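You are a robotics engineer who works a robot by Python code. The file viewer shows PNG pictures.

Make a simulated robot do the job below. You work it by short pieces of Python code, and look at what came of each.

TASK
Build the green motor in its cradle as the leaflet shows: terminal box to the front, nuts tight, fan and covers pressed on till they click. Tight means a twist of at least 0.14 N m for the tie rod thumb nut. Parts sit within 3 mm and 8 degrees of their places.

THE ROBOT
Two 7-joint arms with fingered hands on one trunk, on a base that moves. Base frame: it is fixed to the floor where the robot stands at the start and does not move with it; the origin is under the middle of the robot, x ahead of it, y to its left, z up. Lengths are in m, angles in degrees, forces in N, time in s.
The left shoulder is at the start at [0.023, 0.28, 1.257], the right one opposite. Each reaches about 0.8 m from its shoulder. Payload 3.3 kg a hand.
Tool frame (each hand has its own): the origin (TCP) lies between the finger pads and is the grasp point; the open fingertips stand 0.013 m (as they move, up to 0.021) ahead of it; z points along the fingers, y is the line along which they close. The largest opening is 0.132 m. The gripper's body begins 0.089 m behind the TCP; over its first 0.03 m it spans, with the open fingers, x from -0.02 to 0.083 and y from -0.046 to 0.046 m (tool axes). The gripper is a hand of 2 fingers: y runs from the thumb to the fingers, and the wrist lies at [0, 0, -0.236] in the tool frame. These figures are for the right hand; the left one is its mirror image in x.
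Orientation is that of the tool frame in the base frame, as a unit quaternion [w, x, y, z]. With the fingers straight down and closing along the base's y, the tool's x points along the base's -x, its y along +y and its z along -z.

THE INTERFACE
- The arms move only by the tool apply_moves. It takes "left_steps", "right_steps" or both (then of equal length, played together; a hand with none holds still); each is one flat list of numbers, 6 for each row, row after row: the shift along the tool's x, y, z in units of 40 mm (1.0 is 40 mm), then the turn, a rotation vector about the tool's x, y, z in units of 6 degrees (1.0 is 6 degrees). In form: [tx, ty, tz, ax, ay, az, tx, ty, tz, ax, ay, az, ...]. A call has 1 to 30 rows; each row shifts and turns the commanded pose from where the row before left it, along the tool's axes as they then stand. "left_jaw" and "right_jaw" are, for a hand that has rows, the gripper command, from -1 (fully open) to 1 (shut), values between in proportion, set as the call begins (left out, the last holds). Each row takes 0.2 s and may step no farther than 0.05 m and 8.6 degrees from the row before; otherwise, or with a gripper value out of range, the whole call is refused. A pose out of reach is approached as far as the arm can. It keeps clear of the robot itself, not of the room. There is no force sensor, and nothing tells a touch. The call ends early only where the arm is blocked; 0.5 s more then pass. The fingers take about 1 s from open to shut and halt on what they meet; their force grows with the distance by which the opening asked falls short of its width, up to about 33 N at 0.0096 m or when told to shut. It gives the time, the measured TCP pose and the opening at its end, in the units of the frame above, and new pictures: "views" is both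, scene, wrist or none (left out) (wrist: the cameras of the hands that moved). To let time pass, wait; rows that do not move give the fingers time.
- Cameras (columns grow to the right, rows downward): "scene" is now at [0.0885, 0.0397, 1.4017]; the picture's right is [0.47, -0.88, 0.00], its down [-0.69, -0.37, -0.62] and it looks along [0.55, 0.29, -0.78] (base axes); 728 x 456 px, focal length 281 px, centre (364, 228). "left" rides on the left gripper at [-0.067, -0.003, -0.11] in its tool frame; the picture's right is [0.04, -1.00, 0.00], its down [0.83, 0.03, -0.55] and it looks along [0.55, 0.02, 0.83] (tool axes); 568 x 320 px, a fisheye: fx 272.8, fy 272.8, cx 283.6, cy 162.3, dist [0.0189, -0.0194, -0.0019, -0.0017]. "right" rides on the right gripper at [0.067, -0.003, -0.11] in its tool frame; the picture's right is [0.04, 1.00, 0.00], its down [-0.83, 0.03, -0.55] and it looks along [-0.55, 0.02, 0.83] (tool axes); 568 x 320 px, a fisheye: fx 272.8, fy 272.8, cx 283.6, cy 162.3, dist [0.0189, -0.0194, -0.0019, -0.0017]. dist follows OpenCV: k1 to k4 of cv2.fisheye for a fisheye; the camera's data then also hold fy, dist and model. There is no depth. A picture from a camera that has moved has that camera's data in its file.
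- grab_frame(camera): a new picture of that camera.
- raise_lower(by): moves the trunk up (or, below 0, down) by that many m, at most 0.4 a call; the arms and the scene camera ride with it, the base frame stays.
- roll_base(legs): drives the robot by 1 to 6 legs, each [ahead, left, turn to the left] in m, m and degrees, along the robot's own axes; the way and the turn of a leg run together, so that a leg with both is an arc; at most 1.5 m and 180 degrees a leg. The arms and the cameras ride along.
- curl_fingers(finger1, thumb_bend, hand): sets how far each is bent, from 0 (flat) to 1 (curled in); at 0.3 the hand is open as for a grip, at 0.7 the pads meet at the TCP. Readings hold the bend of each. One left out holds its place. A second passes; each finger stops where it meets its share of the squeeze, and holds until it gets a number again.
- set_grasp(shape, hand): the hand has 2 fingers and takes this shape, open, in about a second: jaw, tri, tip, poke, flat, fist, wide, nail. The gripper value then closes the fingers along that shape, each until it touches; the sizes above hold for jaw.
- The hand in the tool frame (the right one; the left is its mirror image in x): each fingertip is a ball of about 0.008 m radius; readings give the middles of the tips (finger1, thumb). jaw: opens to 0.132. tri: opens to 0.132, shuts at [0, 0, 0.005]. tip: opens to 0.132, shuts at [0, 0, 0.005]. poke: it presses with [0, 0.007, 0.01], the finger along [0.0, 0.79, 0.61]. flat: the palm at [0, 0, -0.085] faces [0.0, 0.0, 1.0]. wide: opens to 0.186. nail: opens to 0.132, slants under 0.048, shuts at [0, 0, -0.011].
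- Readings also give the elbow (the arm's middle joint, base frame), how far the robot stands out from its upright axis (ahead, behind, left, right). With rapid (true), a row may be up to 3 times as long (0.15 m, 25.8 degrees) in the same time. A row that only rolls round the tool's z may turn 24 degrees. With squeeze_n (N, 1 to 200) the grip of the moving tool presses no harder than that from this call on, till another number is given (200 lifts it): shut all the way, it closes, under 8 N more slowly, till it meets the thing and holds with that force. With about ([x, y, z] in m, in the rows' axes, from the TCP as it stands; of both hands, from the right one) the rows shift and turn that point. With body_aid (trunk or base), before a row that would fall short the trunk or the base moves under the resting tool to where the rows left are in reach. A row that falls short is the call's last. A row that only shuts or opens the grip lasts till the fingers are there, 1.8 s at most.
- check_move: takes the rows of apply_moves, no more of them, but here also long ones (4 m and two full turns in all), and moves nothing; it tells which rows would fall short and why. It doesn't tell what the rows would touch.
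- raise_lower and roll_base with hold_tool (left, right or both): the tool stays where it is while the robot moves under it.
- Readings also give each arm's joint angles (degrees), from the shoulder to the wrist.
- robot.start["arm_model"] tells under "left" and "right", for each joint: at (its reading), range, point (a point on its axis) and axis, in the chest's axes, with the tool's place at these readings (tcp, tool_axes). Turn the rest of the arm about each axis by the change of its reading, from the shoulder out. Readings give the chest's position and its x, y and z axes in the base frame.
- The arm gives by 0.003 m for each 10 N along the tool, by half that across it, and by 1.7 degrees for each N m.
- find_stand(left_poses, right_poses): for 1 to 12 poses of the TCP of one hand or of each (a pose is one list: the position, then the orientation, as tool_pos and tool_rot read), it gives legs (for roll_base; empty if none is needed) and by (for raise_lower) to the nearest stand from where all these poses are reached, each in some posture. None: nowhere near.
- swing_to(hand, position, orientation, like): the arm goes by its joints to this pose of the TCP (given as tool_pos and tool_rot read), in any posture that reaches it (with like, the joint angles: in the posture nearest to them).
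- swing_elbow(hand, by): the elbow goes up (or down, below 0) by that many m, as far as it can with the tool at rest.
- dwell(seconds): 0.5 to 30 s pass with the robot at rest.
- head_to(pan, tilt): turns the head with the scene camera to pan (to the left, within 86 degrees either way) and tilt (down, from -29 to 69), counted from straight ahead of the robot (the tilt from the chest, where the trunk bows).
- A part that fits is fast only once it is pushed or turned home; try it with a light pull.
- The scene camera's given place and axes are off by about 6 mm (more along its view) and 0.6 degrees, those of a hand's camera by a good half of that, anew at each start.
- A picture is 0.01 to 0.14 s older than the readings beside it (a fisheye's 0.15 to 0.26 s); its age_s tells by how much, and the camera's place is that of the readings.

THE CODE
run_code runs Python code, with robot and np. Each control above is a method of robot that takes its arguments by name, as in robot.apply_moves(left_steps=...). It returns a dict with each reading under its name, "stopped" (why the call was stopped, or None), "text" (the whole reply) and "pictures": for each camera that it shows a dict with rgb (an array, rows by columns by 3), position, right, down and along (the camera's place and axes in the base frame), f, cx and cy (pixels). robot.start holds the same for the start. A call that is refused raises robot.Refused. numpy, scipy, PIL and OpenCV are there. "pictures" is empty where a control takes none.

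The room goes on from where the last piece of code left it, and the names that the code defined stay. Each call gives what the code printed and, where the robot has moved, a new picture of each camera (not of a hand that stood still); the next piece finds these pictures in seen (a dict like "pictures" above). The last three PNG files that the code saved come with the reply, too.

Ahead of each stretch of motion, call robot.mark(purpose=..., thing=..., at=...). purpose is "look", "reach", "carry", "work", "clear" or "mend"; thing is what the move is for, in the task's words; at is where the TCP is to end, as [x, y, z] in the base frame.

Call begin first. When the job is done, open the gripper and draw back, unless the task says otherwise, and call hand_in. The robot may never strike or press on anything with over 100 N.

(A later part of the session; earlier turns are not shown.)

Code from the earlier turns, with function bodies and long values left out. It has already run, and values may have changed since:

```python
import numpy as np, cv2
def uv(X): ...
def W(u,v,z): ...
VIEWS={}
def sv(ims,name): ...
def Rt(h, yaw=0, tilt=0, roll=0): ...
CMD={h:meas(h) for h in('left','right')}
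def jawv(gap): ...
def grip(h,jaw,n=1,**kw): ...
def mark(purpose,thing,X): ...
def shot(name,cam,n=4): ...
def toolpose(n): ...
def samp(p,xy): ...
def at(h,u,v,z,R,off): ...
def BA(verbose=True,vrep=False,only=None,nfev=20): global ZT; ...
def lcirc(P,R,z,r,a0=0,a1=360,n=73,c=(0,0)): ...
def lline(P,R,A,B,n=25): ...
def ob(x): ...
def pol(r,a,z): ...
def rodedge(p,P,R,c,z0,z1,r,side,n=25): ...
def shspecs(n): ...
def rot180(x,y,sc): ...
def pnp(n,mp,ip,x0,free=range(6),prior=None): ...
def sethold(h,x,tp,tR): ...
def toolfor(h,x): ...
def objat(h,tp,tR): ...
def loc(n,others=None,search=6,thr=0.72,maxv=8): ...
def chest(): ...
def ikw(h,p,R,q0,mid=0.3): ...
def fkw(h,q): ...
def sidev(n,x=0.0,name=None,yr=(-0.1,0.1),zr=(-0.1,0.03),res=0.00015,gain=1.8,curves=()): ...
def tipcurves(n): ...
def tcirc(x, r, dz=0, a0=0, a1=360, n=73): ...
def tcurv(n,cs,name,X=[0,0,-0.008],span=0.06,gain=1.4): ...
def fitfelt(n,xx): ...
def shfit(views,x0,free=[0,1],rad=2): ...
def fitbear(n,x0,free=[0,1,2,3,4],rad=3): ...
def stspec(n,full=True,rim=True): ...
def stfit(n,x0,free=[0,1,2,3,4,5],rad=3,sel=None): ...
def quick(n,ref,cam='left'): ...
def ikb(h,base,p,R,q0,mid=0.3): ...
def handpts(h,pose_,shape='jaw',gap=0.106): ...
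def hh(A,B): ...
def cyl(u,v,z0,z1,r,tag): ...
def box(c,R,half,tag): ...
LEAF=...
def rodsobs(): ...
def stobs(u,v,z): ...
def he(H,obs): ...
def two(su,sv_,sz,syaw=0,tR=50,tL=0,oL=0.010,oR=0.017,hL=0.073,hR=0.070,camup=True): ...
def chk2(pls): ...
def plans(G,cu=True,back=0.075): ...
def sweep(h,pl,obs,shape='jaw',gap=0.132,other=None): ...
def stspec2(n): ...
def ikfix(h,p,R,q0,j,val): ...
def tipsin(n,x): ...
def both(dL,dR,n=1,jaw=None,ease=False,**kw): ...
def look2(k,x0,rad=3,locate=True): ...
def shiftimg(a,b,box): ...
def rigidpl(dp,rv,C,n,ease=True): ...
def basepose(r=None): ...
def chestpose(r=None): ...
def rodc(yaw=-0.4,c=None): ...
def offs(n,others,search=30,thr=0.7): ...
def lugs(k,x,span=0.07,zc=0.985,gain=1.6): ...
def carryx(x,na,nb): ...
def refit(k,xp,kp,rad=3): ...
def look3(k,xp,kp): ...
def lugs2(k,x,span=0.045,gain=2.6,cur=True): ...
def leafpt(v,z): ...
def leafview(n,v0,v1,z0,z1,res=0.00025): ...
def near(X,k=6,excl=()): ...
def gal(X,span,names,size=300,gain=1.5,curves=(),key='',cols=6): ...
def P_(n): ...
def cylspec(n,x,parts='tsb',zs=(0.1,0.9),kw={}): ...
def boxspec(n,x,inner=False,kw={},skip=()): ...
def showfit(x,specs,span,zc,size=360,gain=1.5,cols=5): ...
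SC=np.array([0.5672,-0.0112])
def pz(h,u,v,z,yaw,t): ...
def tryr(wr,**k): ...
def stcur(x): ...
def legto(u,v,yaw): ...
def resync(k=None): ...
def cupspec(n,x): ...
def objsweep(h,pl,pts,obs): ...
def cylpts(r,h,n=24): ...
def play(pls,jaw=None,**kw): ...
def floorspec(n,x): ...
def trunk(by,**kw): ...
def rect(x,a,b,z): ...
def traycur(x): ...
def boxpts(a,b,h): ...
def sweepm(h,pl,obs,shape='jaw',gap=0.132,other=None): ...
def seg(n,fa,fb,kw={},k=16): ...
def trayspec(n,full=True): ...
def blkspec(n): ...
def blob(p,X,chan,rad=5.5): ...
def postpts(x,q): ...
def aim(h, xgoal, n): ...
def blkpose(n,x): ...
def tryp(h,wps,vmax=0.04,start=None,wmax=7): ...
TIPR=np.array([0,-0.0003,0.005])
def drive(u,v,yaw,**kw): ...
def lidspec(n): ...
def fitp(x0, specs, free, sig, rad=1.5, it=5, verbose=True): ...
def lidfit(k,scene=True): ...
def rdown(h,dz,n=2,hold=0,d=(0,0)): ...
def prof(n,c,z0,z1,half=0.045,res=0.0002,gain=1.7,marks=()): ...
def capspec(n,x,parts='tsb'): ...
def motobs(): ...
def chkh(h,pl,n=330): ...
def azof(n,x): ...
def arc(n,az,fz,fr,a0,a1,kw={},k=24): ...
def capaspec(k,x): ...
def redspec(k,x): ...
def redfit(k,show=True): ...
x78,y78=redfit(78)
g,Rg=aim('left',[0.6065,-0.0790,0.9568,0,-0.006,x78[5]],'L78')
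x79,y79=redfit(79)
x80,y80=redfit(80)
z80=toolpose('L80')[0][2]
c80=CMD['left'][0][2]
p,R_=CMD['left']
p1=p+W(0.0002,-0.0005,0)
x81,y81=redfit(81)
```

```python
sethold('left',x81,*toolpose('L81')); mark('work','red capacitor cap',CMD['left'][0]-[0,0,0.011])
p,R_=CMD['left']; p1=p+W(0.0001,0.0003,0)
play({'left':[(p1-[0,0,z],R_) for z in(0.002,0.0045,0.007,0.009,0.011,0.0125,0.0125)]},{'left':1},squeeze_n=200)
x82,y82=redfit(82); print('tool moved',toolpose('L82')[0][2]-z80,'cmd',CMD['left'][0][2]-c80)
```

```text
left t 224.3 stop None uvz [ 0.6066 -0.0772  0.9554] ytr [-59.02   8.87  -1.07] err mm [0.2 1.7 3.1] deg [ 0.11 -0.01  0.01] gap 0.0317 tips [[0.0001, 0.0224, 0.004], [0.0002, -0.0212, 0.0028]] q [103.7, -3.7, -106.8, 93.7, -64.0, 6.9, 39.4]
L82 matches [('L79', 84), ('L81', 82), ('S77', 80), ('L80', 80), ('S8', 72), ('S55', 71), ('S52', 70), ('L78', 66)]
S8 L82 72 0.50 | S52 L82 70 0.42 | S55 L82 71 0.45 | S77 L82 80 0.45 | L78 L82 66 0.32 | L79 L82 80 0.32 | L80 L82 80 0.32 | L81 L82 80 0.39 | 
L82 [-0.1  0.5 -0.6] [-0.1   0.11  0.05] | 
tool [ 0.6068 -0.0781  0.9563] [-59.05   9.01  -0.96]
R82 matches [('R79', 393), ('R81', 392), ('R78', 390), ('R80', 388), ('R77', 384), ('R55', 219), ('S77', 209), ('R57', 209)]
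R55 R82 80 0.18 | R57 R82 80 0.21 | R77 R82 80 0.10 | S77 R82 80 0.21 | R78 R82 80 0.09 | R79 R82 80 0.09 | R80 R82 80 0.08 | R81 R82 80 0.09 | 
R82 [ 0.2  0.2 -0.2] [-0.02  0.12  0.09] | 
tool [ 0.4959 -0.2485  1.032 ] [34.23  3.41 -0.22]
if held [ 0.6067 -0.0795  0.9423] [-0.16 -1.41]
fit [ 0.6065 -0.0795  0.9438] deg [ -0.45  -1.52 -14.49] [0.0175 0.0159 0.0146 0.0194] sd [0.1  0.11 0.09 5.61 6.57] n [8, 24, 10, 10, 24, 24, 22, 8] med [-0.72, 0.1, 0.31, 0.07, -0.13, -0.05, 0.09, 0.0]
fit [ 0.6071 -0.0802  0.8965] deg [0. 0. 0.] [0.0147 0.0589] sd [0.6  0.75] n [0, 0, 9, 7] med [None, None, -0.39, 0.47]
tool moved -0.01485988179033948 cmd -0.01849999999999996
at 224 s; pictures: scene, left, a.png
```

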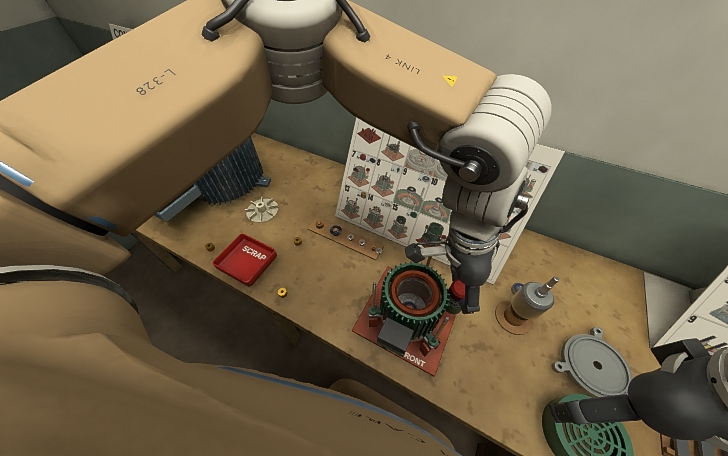

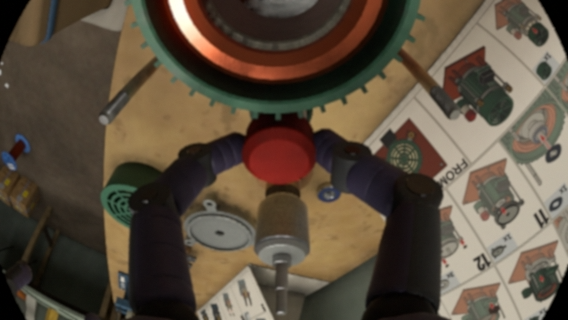

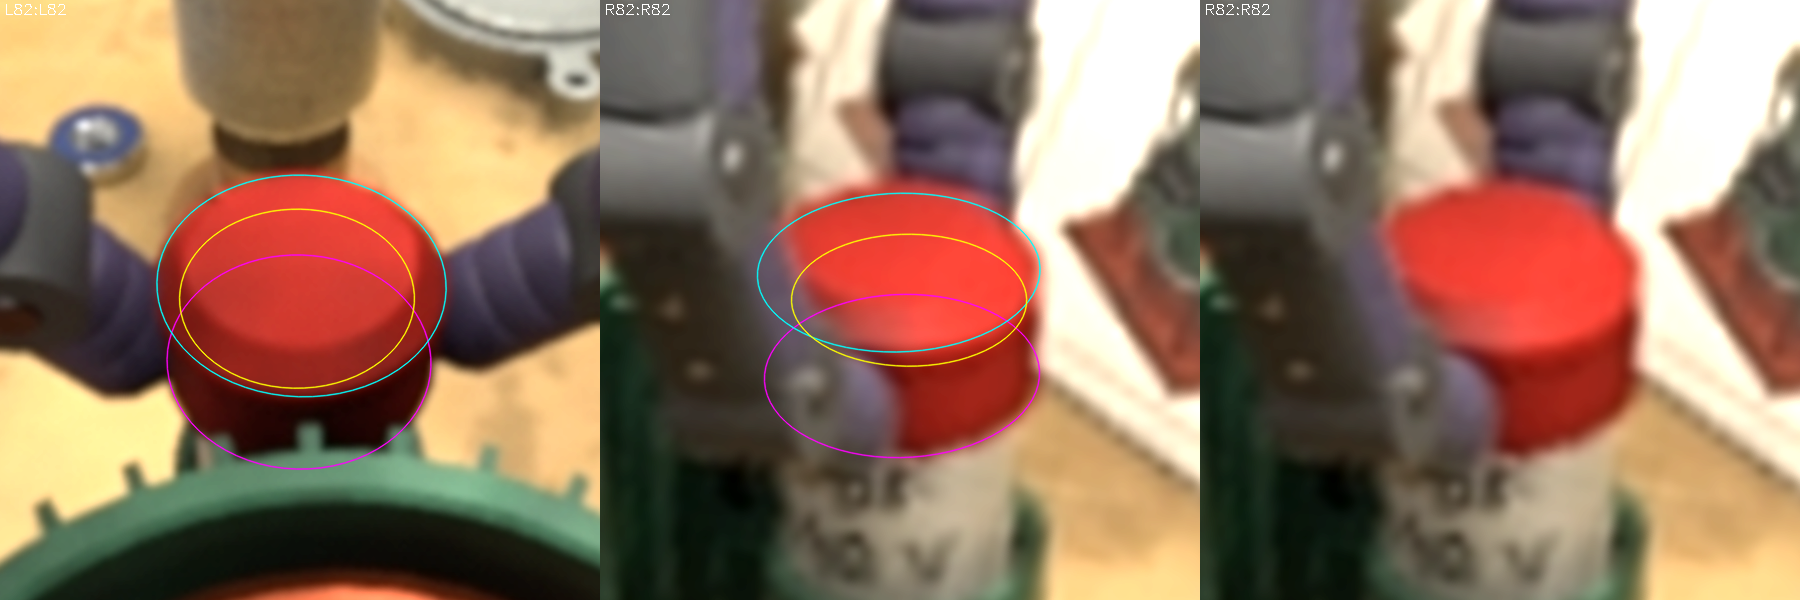

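```python
sethold('left',x82,*toolpose('L82'))
rdown('left',0.003,n=3,hold=2)
x83,y83=redfit(83); print('tool moved',toolpose('L83')[0][2]-z80,'cmd',CMD['left'][0][2]-c80)
sv([gal(W(0.6063,-0.0795,0.935),0.075,['R81','R82','R83'],size=600,gain=1.8,cols=3)],'b.png')
```

```text
left t 225.4 stop None uvz [ 0.6069 -0.0784  0.955 ] ytr [-59.02   8.87  -1.07] err mm [0.5 0.5 5.7] deg [ 0.11 -0.01  0.01] gap 0.0321 tips [[0.0001, 0.0224, 0.004], [0.0002, -0.0212, 0.0028]] q [103.5, -3.7, -106.9, 93.4, -63.8, 6.9, 39.1]
L83 matches [('L82', 97), ('S77', 83), ('L79', 80), ('S8', 79), ('S55', 79), ('S52', 77), ('L81', 77), ('L80', 76)]
S8 L83 79 0.57 | S52 L83 77 0.42 | S55 L83 79 0.47 | S77 L83 80 0.43 | L79 L83 80 0.31 | L80 L83 76 0.31 | L81 L83 77 0.35 | L82 L83 80 0.15 | 
L83 [-0.1 -0.6 -1.3] [-0.15  0.04  0.05] | 
tool [ 0.6073 -0.0783  0.9555] [-59.08   9.1   -1.  ]
R83 matches [('R82', 391), ('R81', 388), ('R79', 388), ('R78', 383), ('R80', 380), ('R77', 378), ('R55', 219), ('R58', 211)]
R55 R83 80 0.15 | R58 R83 80 0.17 | R77 R83 80 0.12 | R78 R83 80 0.13 | R79 R83 80 0.10 | R80 R83 80 0.10 | R81 R83 80 0.12 | R82 R83 80 0.10 | 
R83 [ 0.4  0.1 -0.3] [-0.03  0.12  0.09] | 
tool [ 0.4957 -0.2484  1.0321] [34.23  3.42 -0.22]
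if held [ 0.607  -0.0798  0.9431] [-0.55 -1.53]
fit [ 0.6069 -0.0799  0.9436] deg [ -0.7   -1.46 -14.53] [0.0175 0.0159 0.0146 0.0194] sd [0.09 0.11 0.08 5.25 7.31] n [7, 24, 10, 10, 24, 24, 22, 8] med [-0.91, 0.11, 0.18, 0.15, -0.18, -0.07, 0.19, -0.07]
fit [ 0.608  -0.0788  0.8965] deg [0. 0. 0.] [0.0147 0.0589] sd [0.11 0.14] n [4, 0, 10, 3] med [-0.27, None, 0.07, -0.5]
tool moved -0.015614939309980813 cmd -0.021499999999999964
at 225 s; pictures: scene, a.png, b.png
```

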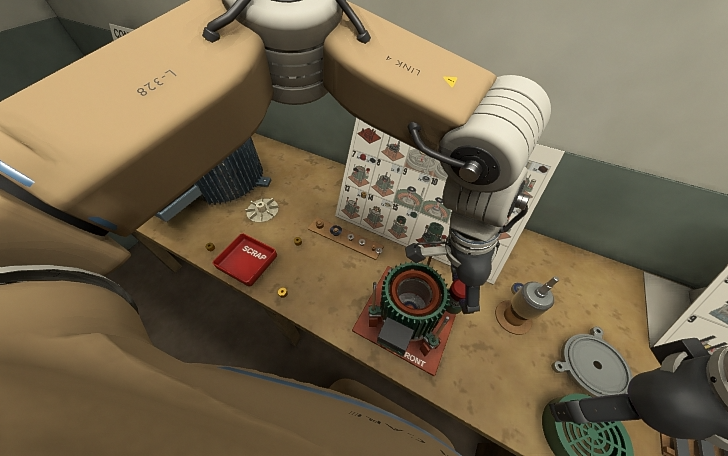

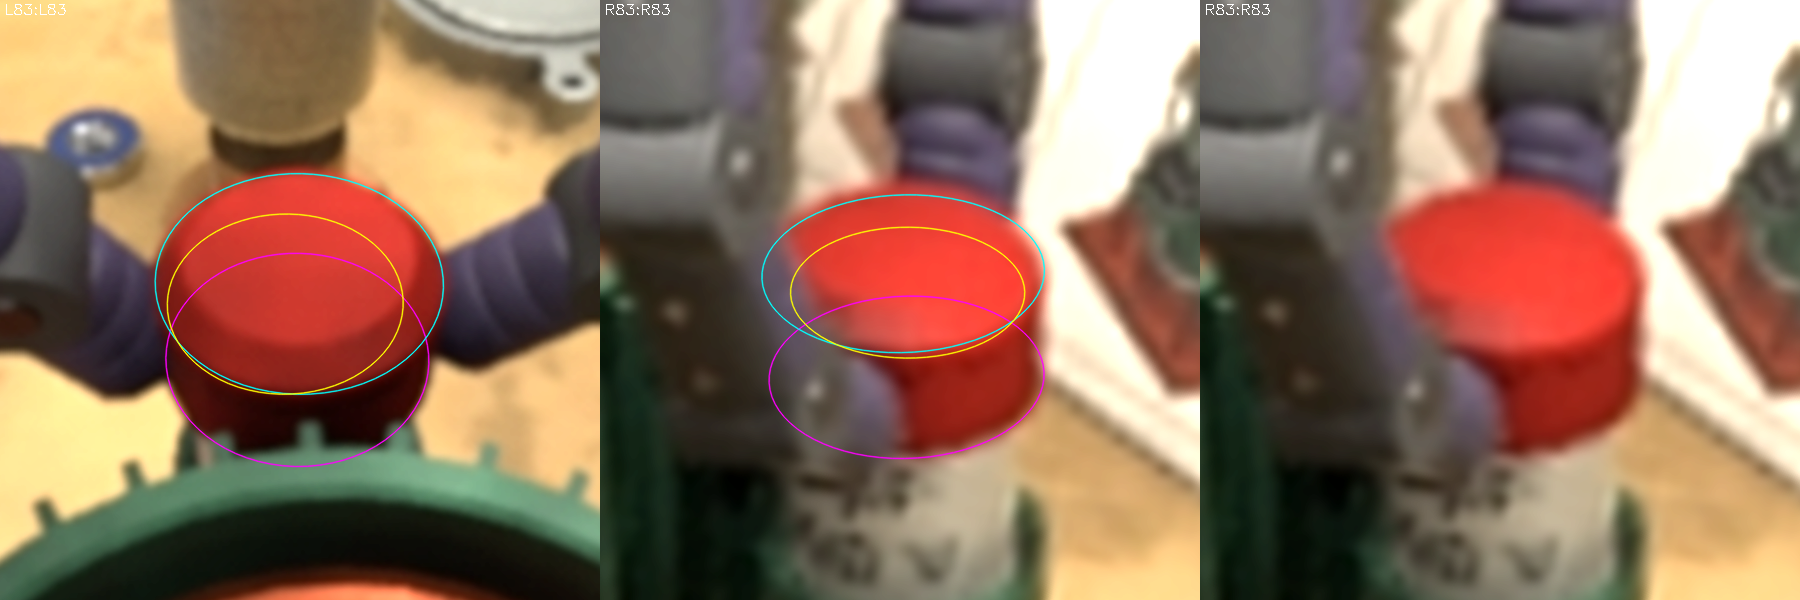

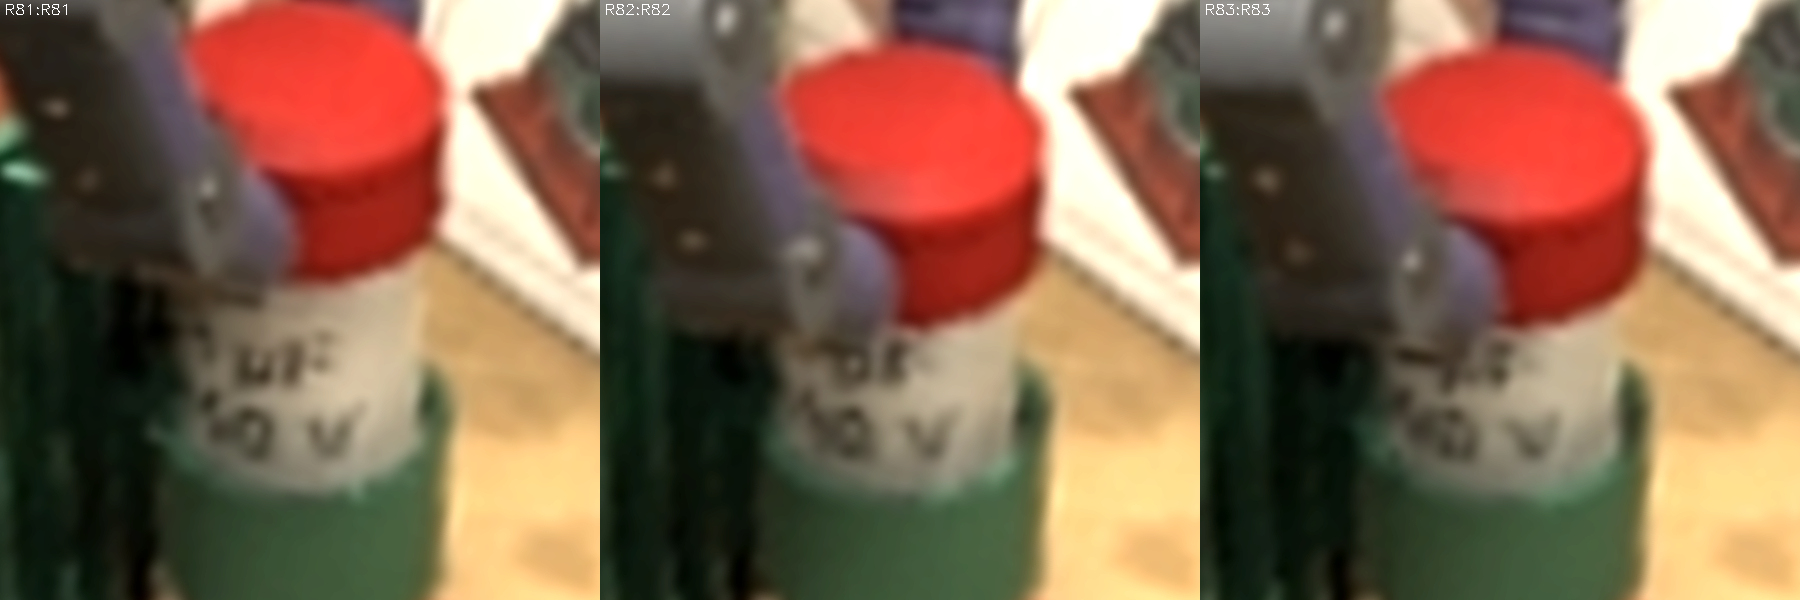

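```python
sethold('left',x83,*toolpose('L83'))
p,R_=CMD['left']; play({'left':[(p+[0,0,z],R_) for z in(0.003,0.006,0.009,0.0115,0.012)]},{'left':1},squeeze_n=10)
x84,y84=redfit(84); print('tool moved',toolpose('L84')[0][2]-z80,'cmd',CMD['left'][0][2]-c80)
sv([gal(W(0.6063,-0.0795,0.935),0.075,['R81','R83','R84'],size=600,gain=1.8,cols=3)],'b.png')
```

```text
left t 226.9 stop None uvz [ 0.6068 -0.0779  0.9595] ytr [-59.     8.7   -1.26] err mm [ 0.4  1.1 -1.8] deg [-0.08 -0.18 -0.01] gap 0.0313 tips [[0.0, 0.023, 0.0048], [0.0005, -0.0219, 0.0041]] q [104.2, -3.6, -106.2, 93.9, -64.6, 7.5, 39.5]
L84 matches [('L82', 90), ('S77', 89), ('L83', 85), ('L81', 85), ('L79', 85), ('S55', 83), ('L80', 83), ('S8', 81)]
S8 L84 80 0.55 | S55 L84 80 0.52 | S77 L84 80 0.45 | L79 L84 80 0.33 | L80 L84 80 0.33 | L81 L84 80 0.33 | L82 L84 80 0.21 | L83 L84 80 0.21 | 
L84 [-0.6 -1.1 -1.8] [-0.14  0.13  0.1 ] | 
tool [ 0.6064 -0.0779  0.9603] [-59.06   8.81  -1.04]
R84 matches [('R79', 389), ('R78', 386), ('R77', 385), ('R81', 384), ('R80', 378), ('R82', 355), ('R83', 345), ('R55', 226)]
R55 R84 80 0.21 | R77 R84 80 0.10 | R78 R84 80 0.09 | R79 R84 80 0.10 | R80 R84 80 0.10 | R81 R84 80 0.10 | R82 R84 80 0.10 | R83 R84 80 0.11 | 
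R84 [ 0.4  0.3 -0.2] [0.07 0.09 0.01] | 
tool [ 0.4961 -0.2488  1.0321] [34.23  3.43 -0.24]
if held [ 0.606  -0.0794  0.9484] [-0.47 -1.29]
fit [ 0.6065 -0.0796  0.946 ] deg [ -0.94  -1.43 -14.52] [0.0175 0.0159 0.0146 0.0194] sd [0.09 0.12 0.09 5.97 6.84] n [14, 22, 10, 10, 24, 24, 22, 8] med [-0.18, 0.12, 0.51, 0.07, -0.02, 0.05, 0.34, -0.28]
fit [ 0.6064 -0.0794  0.8965] deg [0. 0. 0.] [0.0147 0.0589] sd [0.61 0.74] n [0, 0, 12, 8] med [None, None, -0.43, 0.32]
tool moved -0.010823530749379695 cmd -0.009499999999999953
at 227 s; pictures: scene, left, a.png, b.png
```

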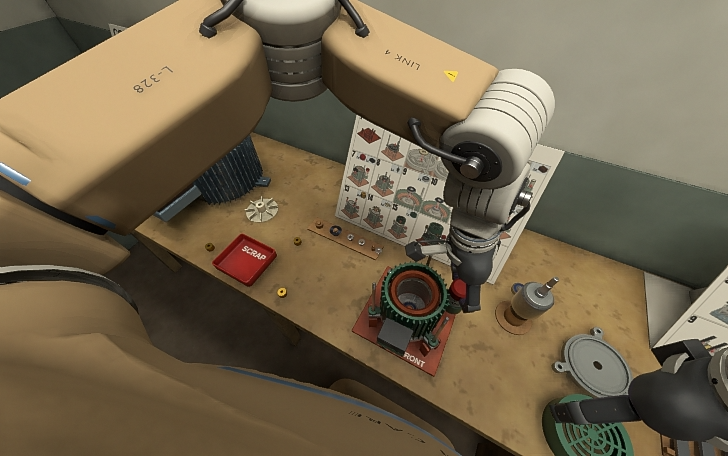

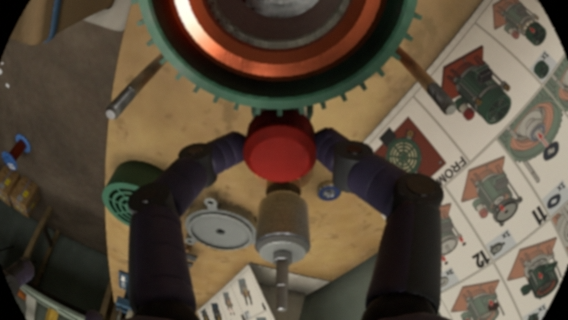

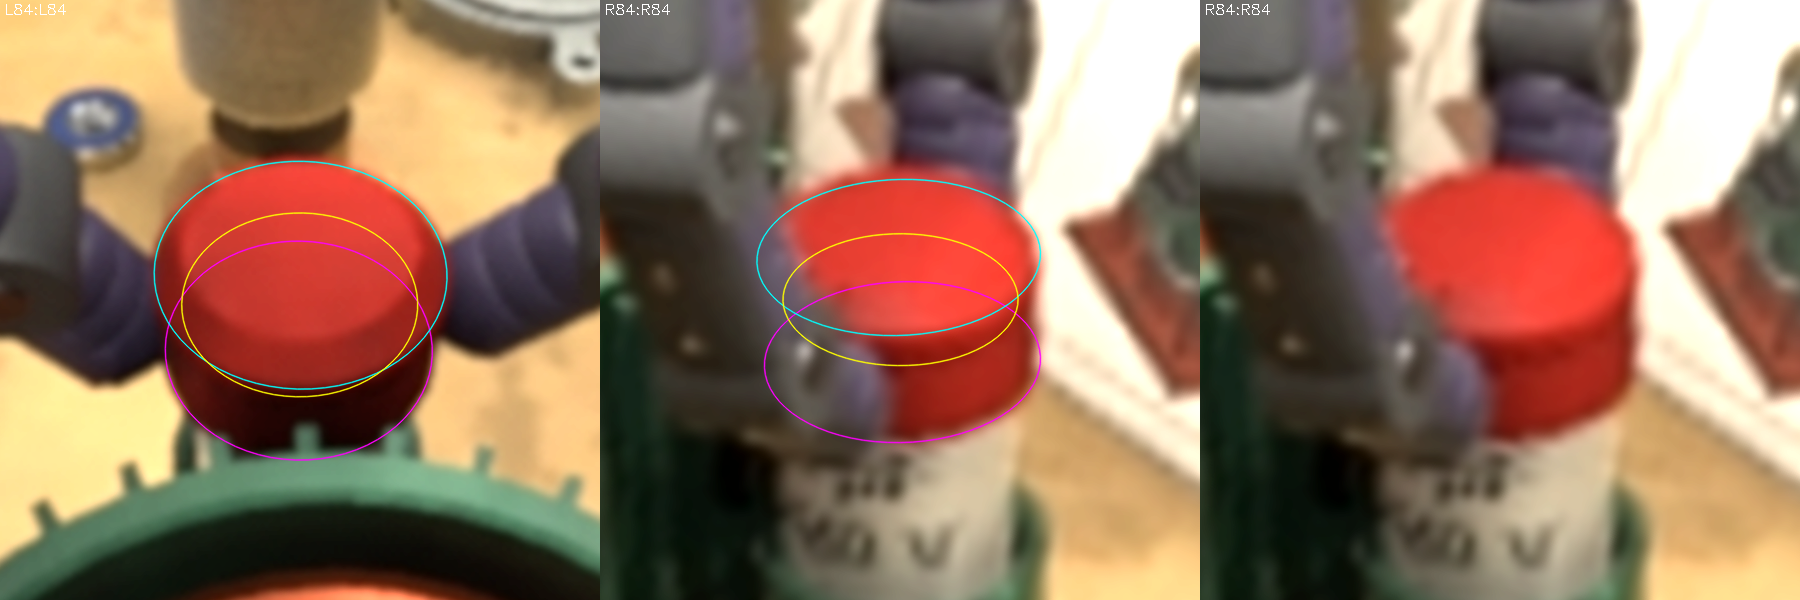

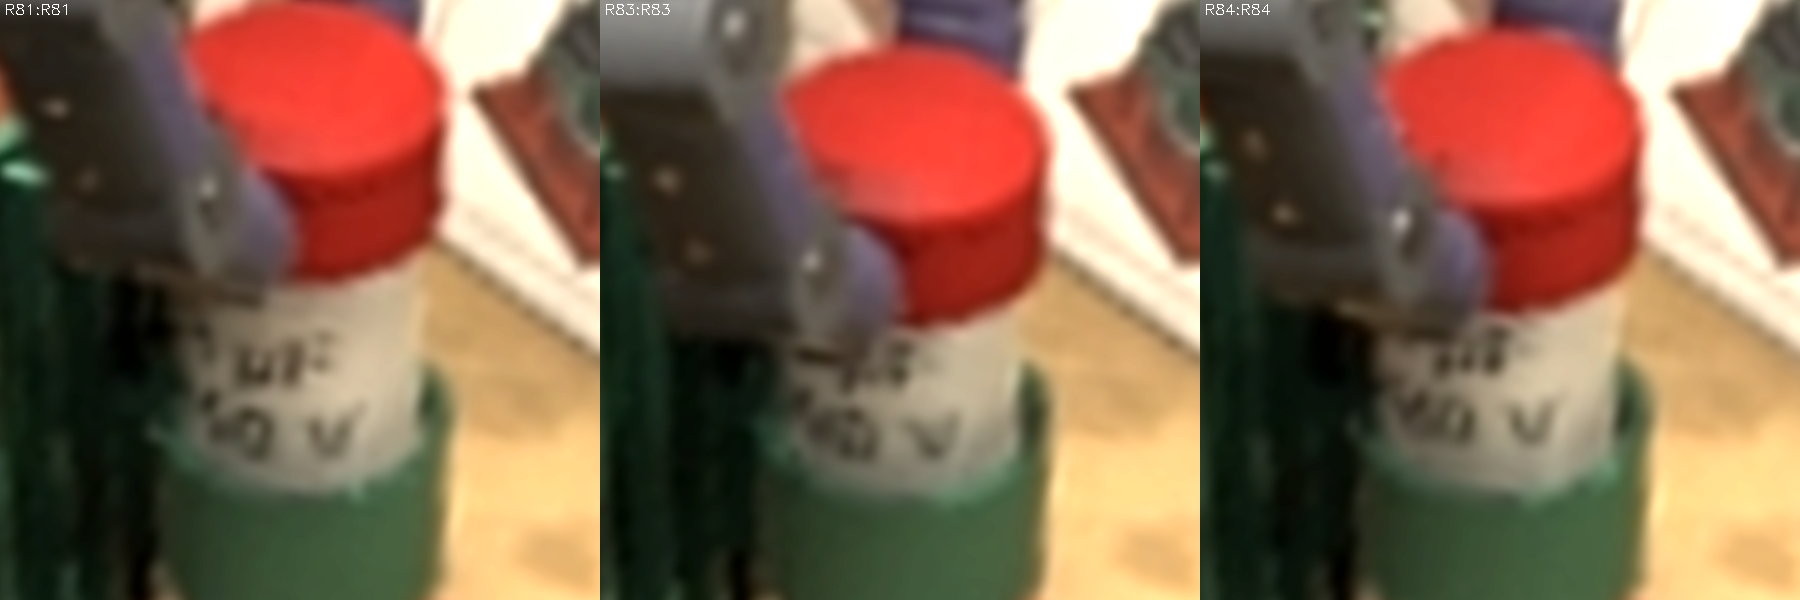

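```python
rdown('left',0.0035,n=2)
mark('clear','red capacitor cap',CMD['left'][0]+[0,0,0.07])
play({'left':[CMD['left']]*2},{'left':jawv(0.06)})
CAPM=cyl(0.6065,-0.0795,0.897,0.9635,0.018,'capacitor')
# rotor position
xo=np.array([0.676,-0.207,0.877,0,0,0,0.0268,0.05])
def rotspec(n,x,body=True,shaft=True):
    p=P_(n); o=[]
    for s in(1,-1):
        if body: o.append((n,lambda x,s=s:rodedge(p,*ob(x),(0,0),0.003,0.047,x[6],s,14),{}))
        if shaft: o+=[(n,lambda x,s=s:rodedge(p,*ob(x),(0,0),0.072,0.088,0.00575,s,8),{}),(n,lambda x,s=s:rodedge(p,*ob(x),(0,0),0.096,0.110,0.00465,s,8),{})]
    return o
sp=rotspec('R84',xo)+rotspec('L80',xo)+rotspec('R2',xo,body=False)+rotspec('R7',xo,shaft=False)+rotspec('S77',xo)
xo=fitp(xo,sp,[0,1,3,4,6],[2,2,10,10,0.5])
sv([showfit(xo,sp,0.16,0.05,size=360,cols=5)],'a.png')
CMD['left']=(toolpose('L84')[0]-[0,0,0.003],CMD['left'][1]); pL,RL=CMD['left']
plL,ok=tryp('left',[(pL+[0,0,0.06],RL),(W(0.60,0.06,1.03),Rt('left',-70,14)),(W(0.60,0.17,1.02),Rt('left',-80,20))],vmax=0.03)
CMD['right']=toolpose('R84'); Rr=Rt('right',45,0); P,R=ob(xo); gr=P+R.apply([0,0,0.100])-Rr.apply(TIPR)
plR,ok=tryp('right',[(gr+W(-0.05,-0.01,0.045),Rr),(gr+[0,0,0.035],Rr),(gr+[0,0,0.006],Rr)],vmax=0.02); plR+=[plR[-1]]
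sweepm('left',plL,motobs()+[LEAF],gap=0.06); sweepm('right',plR,motobs()+[LEAF],gap=0.076,other=[handpts('left',p,'jaw',0.06) for p in plL]); print(ikw('right',gr,Rr,[113,30,-118,104,-70,14,27]))
```

```text
left t 227.7 stop None uvz [ 0.6062 -0.0781  0.9573] ytr [-59.     8.7   -1.26] err mm [-0.2  0.9 -0.5] deg [-0.08 -0.18 -0.01] gap 0.0305 tips [[-0.0005, 0.0235, 0.0049], [0.0005, -0.0219, 0.0041]] q [103.8, -3.5, -106.4, 94.0, -64.4, 7.1, 39.6]
left t 229.1 stop None uvz [ 0.6061 -0.0769  0.9568] ytr [-59.01   8.66  -1.15] err mm [-0.3  2.1 -1. ] deg [ 0.03 -0.22 -0.  ] gap 0.0595 tips [[-0.0007, 0.0389, 0.0047], [-0.0001, -0.0381, 0.0048]] q [103.8, -3.6, -106.4, 94.0, -64.4, 7.1, 39.6]
fit [ 0.6763 -0.2069  0.877 ] deg [-0.31 -0.07  0.  ] [0.0265 0.05  ] sd [0.13 0.11 1.39 1.42 0.06] n [14, 8, 8, 12, 8, 7, 14, 8, 6, 12, 8, 7, 8, 8, 8, 8, 14, 14, 14, 8, 8, 14, 6, 7] med [-0.05, 0.07, 0.18, 0.19, -0.18, 0.06, 0.06, 0.08, -0.67, -0.21, -0.61, -0.17, -0.19, -0.01, -0.06, -0.07, 0.13, -0.08, -0.5, -0.05, 0.07, -0.06, -0.11, -0.06]
12 every row is in reach
13 every row is in reach
left clearance mm [('capacitor', (10.9, 'distal', 0)), ('rod0', (19.2, 'distal', 3)), ('stator', (21.2, 'distal', 0)), ('rod240', (26.0, 'PIP', 0)), ('rod120', (37.5, 'distal', 7))]
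right clearance mm [('capacitor', (76.6, 'distal', 12)), ('other hand', (96.8, '', 2)), ('cup', (97.6, 'distal', 12)), ('stator', (114.0, 'middle', 12)), ('rod240', (116.5, 'distal', 5))]
(array([ 110.,    6., -117.,   84.,  -68.,   22.,   32.]), np.float64(0.0))
at 229 s; pictures: scene, left, a.png
```

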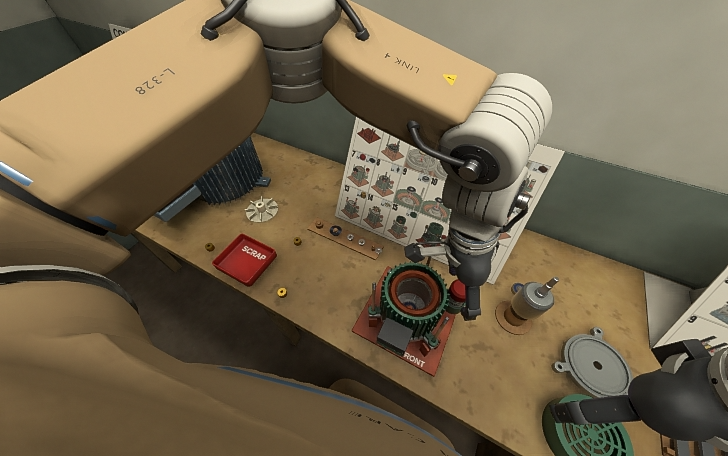

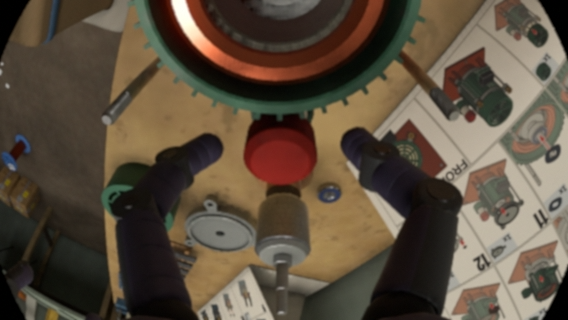

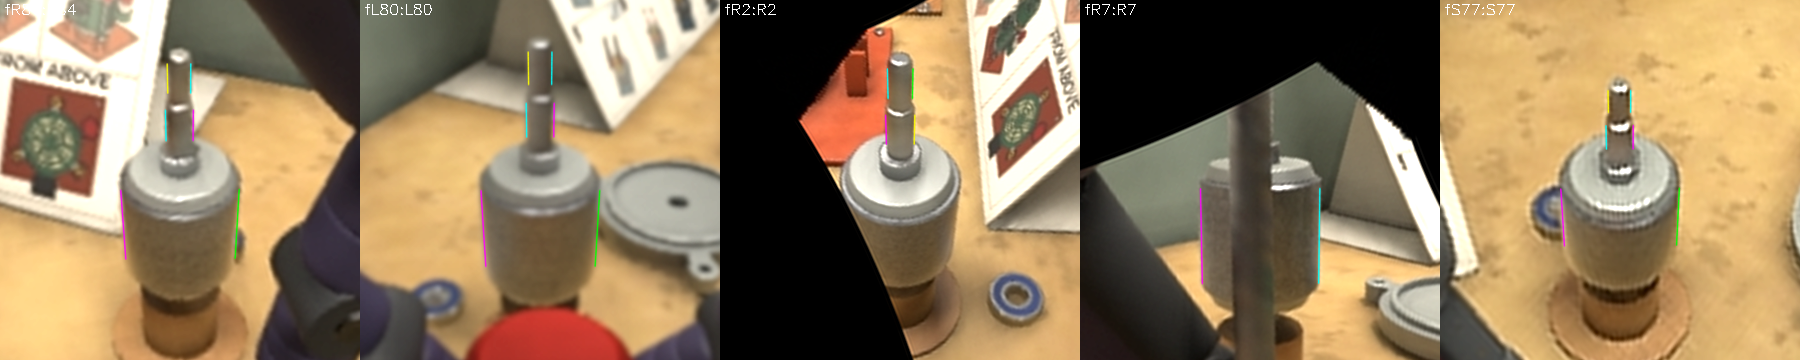

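```python
c=chk2({'left':plL,'right':plR})
if 'every row' in c['text']:
    n0=3
    play({'left':plL[:n0],'right':plR[:1]})
    mark('reach','rotor',gr); r=play({'left':plL[n0:],'right':plR[1:]},{'right':jawv(0.036),'left':-1})
    for n,c_,m in(('L85','left',8),('R85','right',8),('S85','scene',8)): shot(n,c_,m); loc(n)
    sp=rotspec('R85',xo); xo85=fitp(xo,sp,[0,1,3,4],[1,1,5,5])
    tp,tR=toolpose('R85'); P,R=ob(xo85); print('shaft in tool',tR.inv().apply(P+R.apply([0,0,0.1])-tp))
    sv([showfit(xo85,sp,0.1,0.08,size=600,cols=1),gal(W(*SC,0.93),0.2,['L85','S85'],size=600,cols=2)],'a.png')
```

```text
14 rows: every row is in reach
left fingertips at the last pose, as now bent (base frame): [[0.505, 0.295, 1.016], [0.574, 0.326, 1.016]]
right fingertips at the last pose, as now bent (base frame): [[0.667, -0.009, 0.982], [0.746, -0.056, 0.983]]
left t 230.2 stop None uvz [ 0.604  -0.0646  1.0138] ytr [-59.89   8.92  -1.1 ] err mm [-1.7 -1.9 -2.5] deg [ 0.03 -0.44 -0.14] gap 0.0595 tips [[-0.0007, 0.0389, 0.0047], [-0.0001, -0.0381, 0.0048]] q [110.9, 0.5, -100.9, 98.1, -68.6, 13.5, 40.2]
right t 230.2 stop None uvz [ 0.5064 -0.245   1.0306] ytr [34.77  3.43 -0.33] err mm [ 1.3  1.5 -1.2] deg [-0.11 -0.23  0.2 ] gap 0.0758 tips [[-0.0001, 0.0458, 0.0048], [-0.0006, -0.0462, 0.0049]] q [155.3, 1.7, -145.7, 141.9, -15.4, 13.4, 81.9]
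left t 233.7 stop None uvz [0.5995 0.1691 1.021 ] ytr [-79.78  19.58  -0.01] err mm [-0.5 -0.9  1. ] deg [ 0.07 -0.42 -0.21] gap 0.1313 tips [[-0.0009, 0.0737, 0.0049], [0.0001, -0.0742, 0.0044]] q [114.9, 55.8, -108.5, 123.5, -64.2, 15.8, -9.0]
right t 233.7 stop None uvz [ 0.6782 -0.2061  0.9884] ytr [45.03  0.04  0.16] err mm [2.2 0.1 0.4] deg [ 0.16 -0.04 -0.03] gap 0.036 tips [[0.0, 0.0261, 0.0047], [-0.0002, -0.0274, 0.004]] q [118.5, 4.2, -128.4, 89.0, -54.2, 27.9, 39.4]
L85 matches [('S1', 88), ('S2', 86), ('S8', 77), ('R1', 73), ('L9', 73), ('S36', 72), ('S21', 71), ('S76', 70)]
S1 L85 80 0.44 | R1 L85 73 0.33 | S2 L85 80 0.39 | S8 L85 77 0.45 | L9 L85 73 0.41 | S21 L85 71 0.42 | S36 L85 72 0.48 | S76 L85 70 0.31 | 
L85 [-0.4 -1.4 -1.1] [-0.16  0.09  0.14] | 
tool [0.5993 0.1702 1.0206] [-79.87  19.81   0.17]
R85 matches [('S55', 287), ('S57', 277), ('S56', 276), ('S58', 275), ('S77', 274), ('S61', 272), ('S59', 272), ('S52', 264)]
S52 R85 80 0.29 | S55 R85 80 0.30 | S56 R85 80 0.30 | S57 R85 80 0.27 | S58 R85 80 0.28 | S59 R85 80 0.28 | S61 R85 80 0.25 | S77 R85 80 0.29 | 
R85 [1.1 0.3 0.3] [-0.02 -0.01  0.01] | 
tool [ 0.6772 -0.2045  0.9881] [45.11  0.04  0.16]
S85 matches [('S77', 670), ('S61', 586), ('S55', 543), ('S52', 535), ('S58', 524), ('S56', 524), ('S57', 502), ('S21', 494)]
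S21 S85 80 0.18 | S52 S85 80 0.18 | S55 S85 80 0.17 | S56 S85 80 0.18 | S57 S85 80 0.16 | S58 S85 80 0.16 | S61 S85 80 0.19 | S77 S85 80 0.14 | 
S85 [-0.   0.  -0.1] [-0.01 -0.01  0.01] | 
fit [ 0.6758 -0.2072  0.877 ] deg [-0.2  -0.09  0.  ] [0.0265 0.05  ] sd [0.18 0.19 3.16 2.87] n [13, 8, 8, 11, 8, 8] med [-0.09, 0.16, -0.17, 0.04, 0.26, -0.12]
shaft in tool [ 0.0028 -0.0005  0.0111]
at 234 s; pictures: scene, right, left, a.png
```

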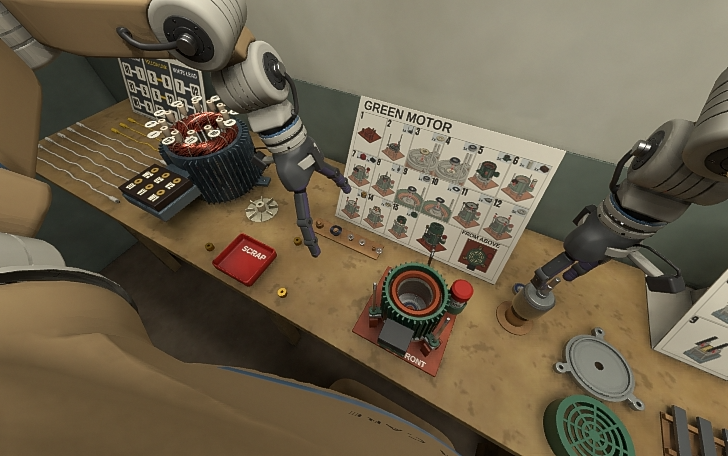

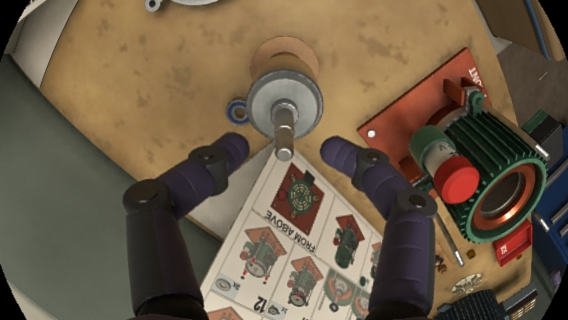

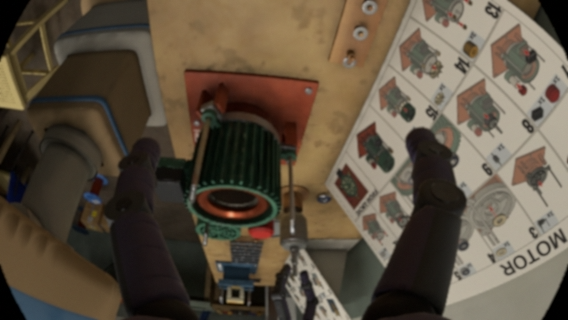

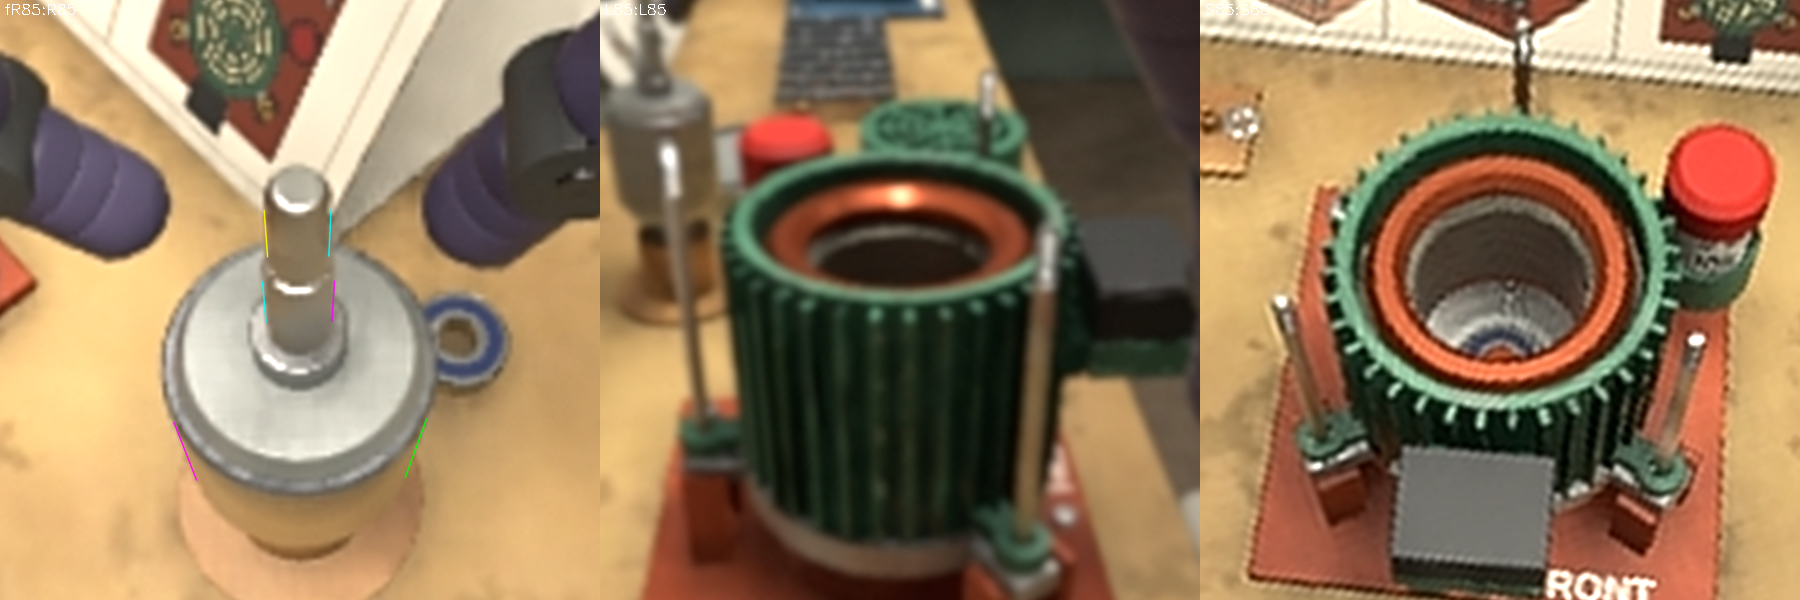

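```python
sp=rotspec('R85',xo)+rotspec('R84',xo)+rotspec('L80',xo)+rotspec('R2',xo,body=False)+rotspec('S77',xo)+rotspec('L55',xo,body=False)
xo=fitp(xo,sp,[0,1,3,4],[2,2,5,5]); P,R=ob(xo)
tp,tR=toolpose('R85'); gr=P+R.apply([0,0,0.100])-Rr.apply([0,-0.0003,0.0045]); d=gr-tp; print(uv(d))
p,R_=CMD['right']; play({'right':[(p+d*0.6,R_),(p+d,R_),(p+d,R_)]})
shot('R86','right',6); loc('R86'); tp,tR=toolpose('R86'); e=tR.inv().apply(P+R.apply([0,0,0.1])-tp); print('shaft in tool',e)
if abs(e[0])<0.0011:
    r=grip('right',1,n=1,squeeze_n=200); play({'right':[CMD['right']]*3})
    shot('R87','right',6); loc('R87'); x87=fitp(xo,rotspec('R87',xo),[0,1,3,4],[1,1,10,10])
    sv([showfit(x87,rotspec('R87',x87),0.1,0.08,size=600,cols=1)],'a.png')
```

```text
fit [ 0.6762 -0.207   0.877 ] deg [-0.4 -0.   0. ] [0.0265 0.05  ] sd [0.11 0.1  1.17 1.22] n [12, 8, 8, 12, 8, 8, 14, 8, 8, 13, 8, 7, 14, 8, 6, 12, 8, 7, 8, 8, 8, 8, 14, 8, 8, 14, 6, 7, 8, 8, 8, 8] med [-0.53, 0.01, -0.38, 0.2, 0.19, -0.19, -0.05, 0.07, 0.19, 0.2, 0.01, 0.19, -0.02, 0.07, -0.61, -0.26, -0.62, -0.17, -0.05, 0.06, -0.17, -0.06, -0.56, 0.07, 0.14, -0.07, -0.12, -0.05, 0.26, 0.2, -0.37, -0.42]
[-0.0012 -0.0015 -0.0066]
right t 234.4 stop None uvz [ 0.6755 -0.2076  0.9822] ytr [45.03  0.04  0.16] err mm [0.7 0.1 0.8] deg [ 0.16 -0.04 -0.03] gap 0.036 tips [[0.0, 0.0261, 0.0047], [-0.0002, -0.0274, 0.004]] q [117.9, 4.7, -128.5, 89.9, -54.0, 26.8, 39.7]
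R86 matches [('R85', 279), ('S52', 259), ('S55', 254), ('S56', 253), ('R8', 253), ('S59', 248), ('S58', 248), ('S77', 246)]
R8 R86 80 0.36 | S52 R86 80 0.30 | S55 R86 80 0.27 | S56 R86 80 0.28 | S58 R86 80 0.25 | S59 R86 80 0.27 | S77 R86 80 0.26 | R85 R86 80 0.15 | 
R86 [ 0.5  1.9 -0.8] [0.04 0.02 0.01] | 
tool [ 0.6758 -0.2061  0.9838] [45.08 -0.01  0.16]
shaft in tool [-0.0002 -0.0004  0.0068]
right t 236.4 stop None uvz [ 0.6745 -0.207   0.9822] ytr [45.03 -0.06  0.1 ] err mm [-0.3  0.7  0.8] deg [ 0.1   0.06 -0.03] gap 0.0057 tips [[0.0004, 0.0078, 0.0041], [0.0001, -0.0102, 0.0028]] q [117.8, 4.7, -128.5, 89.9, -53.9, 26.7, 39.7]
right t 237.0 stop None uvz [ 0.6745 -0.207   0.9822] ytr [45.03 -0.06  0.1 ] err mm [-0.3  0.7  0.8] deg [ 0.1   0.06 -0.03] gap 0.0057 tips [[0.0004, 0.0078, 0.0041], [0.0001, -0.0102, 0.0028]] q [117.8, 4.7, -128.5, 89.9, -53.9, 26.7, 39.6]
R87 matches [('S55', 308), ('S77', 306), ('R85', 300), ('S59', 294), ('S52', 294), ('S58', 291), ('S57', 290), ('S56', 289)]
S52 R87 80 0.30 | S55 R87 80 0.32 | S56 R87 80 0.28 | S57 R87 80 0.28 | S58 R87 80 0.33 | S59 R87 80 0.32 | S77 R87 80 0.35 | R85 R87 80 0.12 | 
R87 [-0.2 -0.5  0.4] [-0.01  0.05  0.02] | 
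tool [ 0.675  -0.2073  0.9814] [45.12  0.03  0.06]
fit [ 0.6762 -0.207   0.877 ] deg [0.05 0.29 0.  ] [0.0265 0.05  ] sd [0.19 0.19 5.   4.32] n [14, 8, 5, 10, 4, 5] med [-0.11, 0.52, -0.07, -0.04, 0.14, -0.98]
at 237 s; pictures: scene, right, a.png
```

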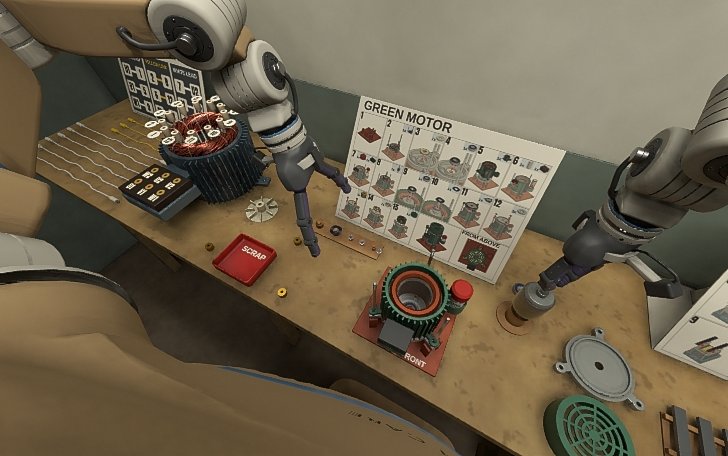

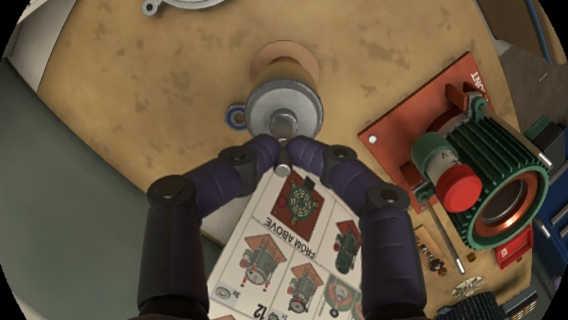

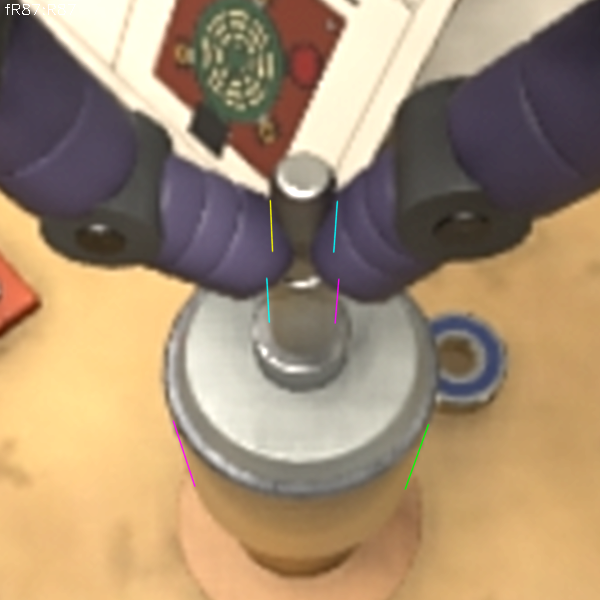

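```python
mark('carry','rotor',W(*SC,0.998))
sethold('right',x87,*toolpose('R87'))
p,R_=CMD['right']; play({'right':[(p+[0,0,z],R_) for z in(0.002,0.005,0.009,0.013,0.016,0.017)]})
for n,c_,m in(('R88','right',6),('S88','scene',6),('L88','left',8)): shot(n,c_,m); loc(n)
print(np.round(objat('right',*toolpose('R88')),4))
def rawcrop(n,x0,x1,y0,y1,k=6,gain=1.4): return np.clip(cv2.resize(VIEWS[n]['rgb'][y0:y1,x0:x1],None,fx=k,fy=k,interpolation=cv2.INTER_CUBIC)*float(gain),0,255).astype(np.uint8)
sv([rawcrop('R87',235,335,55,195),rawcrop('R88',235,335,55,195)],'a.png')
```

```text
right t 238.7 stop None uvz [ 0.6747 -0.208   0.9986] ytr [45.03  0.04  0.16] err mm [-0.  -0.3  0.2] deg [ 0.16 -0.04 -0.03] gap 0.0 tips [[0.0002, 0.004, 0.0053], [0.0007, -0.006, 0.0036]] q [119.9, 4.9, -127.6, 89.9, -55.1, 28.7, 39.3]
R88 matches [('R87', 341), ('S55', 336), ('R85', 330), ('S56', 321), ('S58', 315), ('S77', 313), ('S61', 311), ('S59', 310)]
S55 R88 80 0.34 | S56 R88 80 0.29 | S58 R88 80 0.31 | S59 R88 80 0.27 | S61 R88 80 0.28 | S77 R88 80 0.27 | R85 R88 80 0.18 | R87 R88 80 0.18 | 
R88 [ 0.7 -0.3  0.7] [-0.02  0.04 -0.01] | 
tool [ 0.6753 -0.2067  0.9983] [45.14  0.07  0.12]
S88 matches [('S85', 785), ('S77', 685), ('S61', 601), ('S55', 554), ('S52', 546), ('S56', 537), ('S58', 531), ('S57', 509)]
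S52 S88 80 0.20 | S55 S88 80 0.22 | S56 S88 80 0.16 | S57 S88 80 0.18 | S58 S88 80 0.21 | S61 S88 80 0.20 | S77 S88 80 0.16 | S85 S88 80 0.10 | 
S88 [-0.1  0.  -0.1] [-0.01 -0.01  0.  ] | 
L88 matches [('L85', 109), ('S2', 80), ('S1', 80), ('S8', 74), ('L9', 74), ('R1', 71), ('S21', 67), ('S76', 66)]
S1 L88 80 0.41 | R1 L88 71 0.43 | S2 L88 80 0.38 | S8 L88 74 0.48 | L9 L88 74 0.45 | S21 L88 67 0.47 | S76 L88 66 0.32 | L85 L88 80 0.16 | 
L88 [-0.3 -0.9 -1.2] [-0.18  0.09  0.13] | 
tool [0.5996 0.1694 1.0209] [-79.87  19.83   0.16]
[ 0.6766 -0.2065  0.8939  0.0006  0.0037  0.0002]
at 239 s; pictures: scene, right, a.png
```

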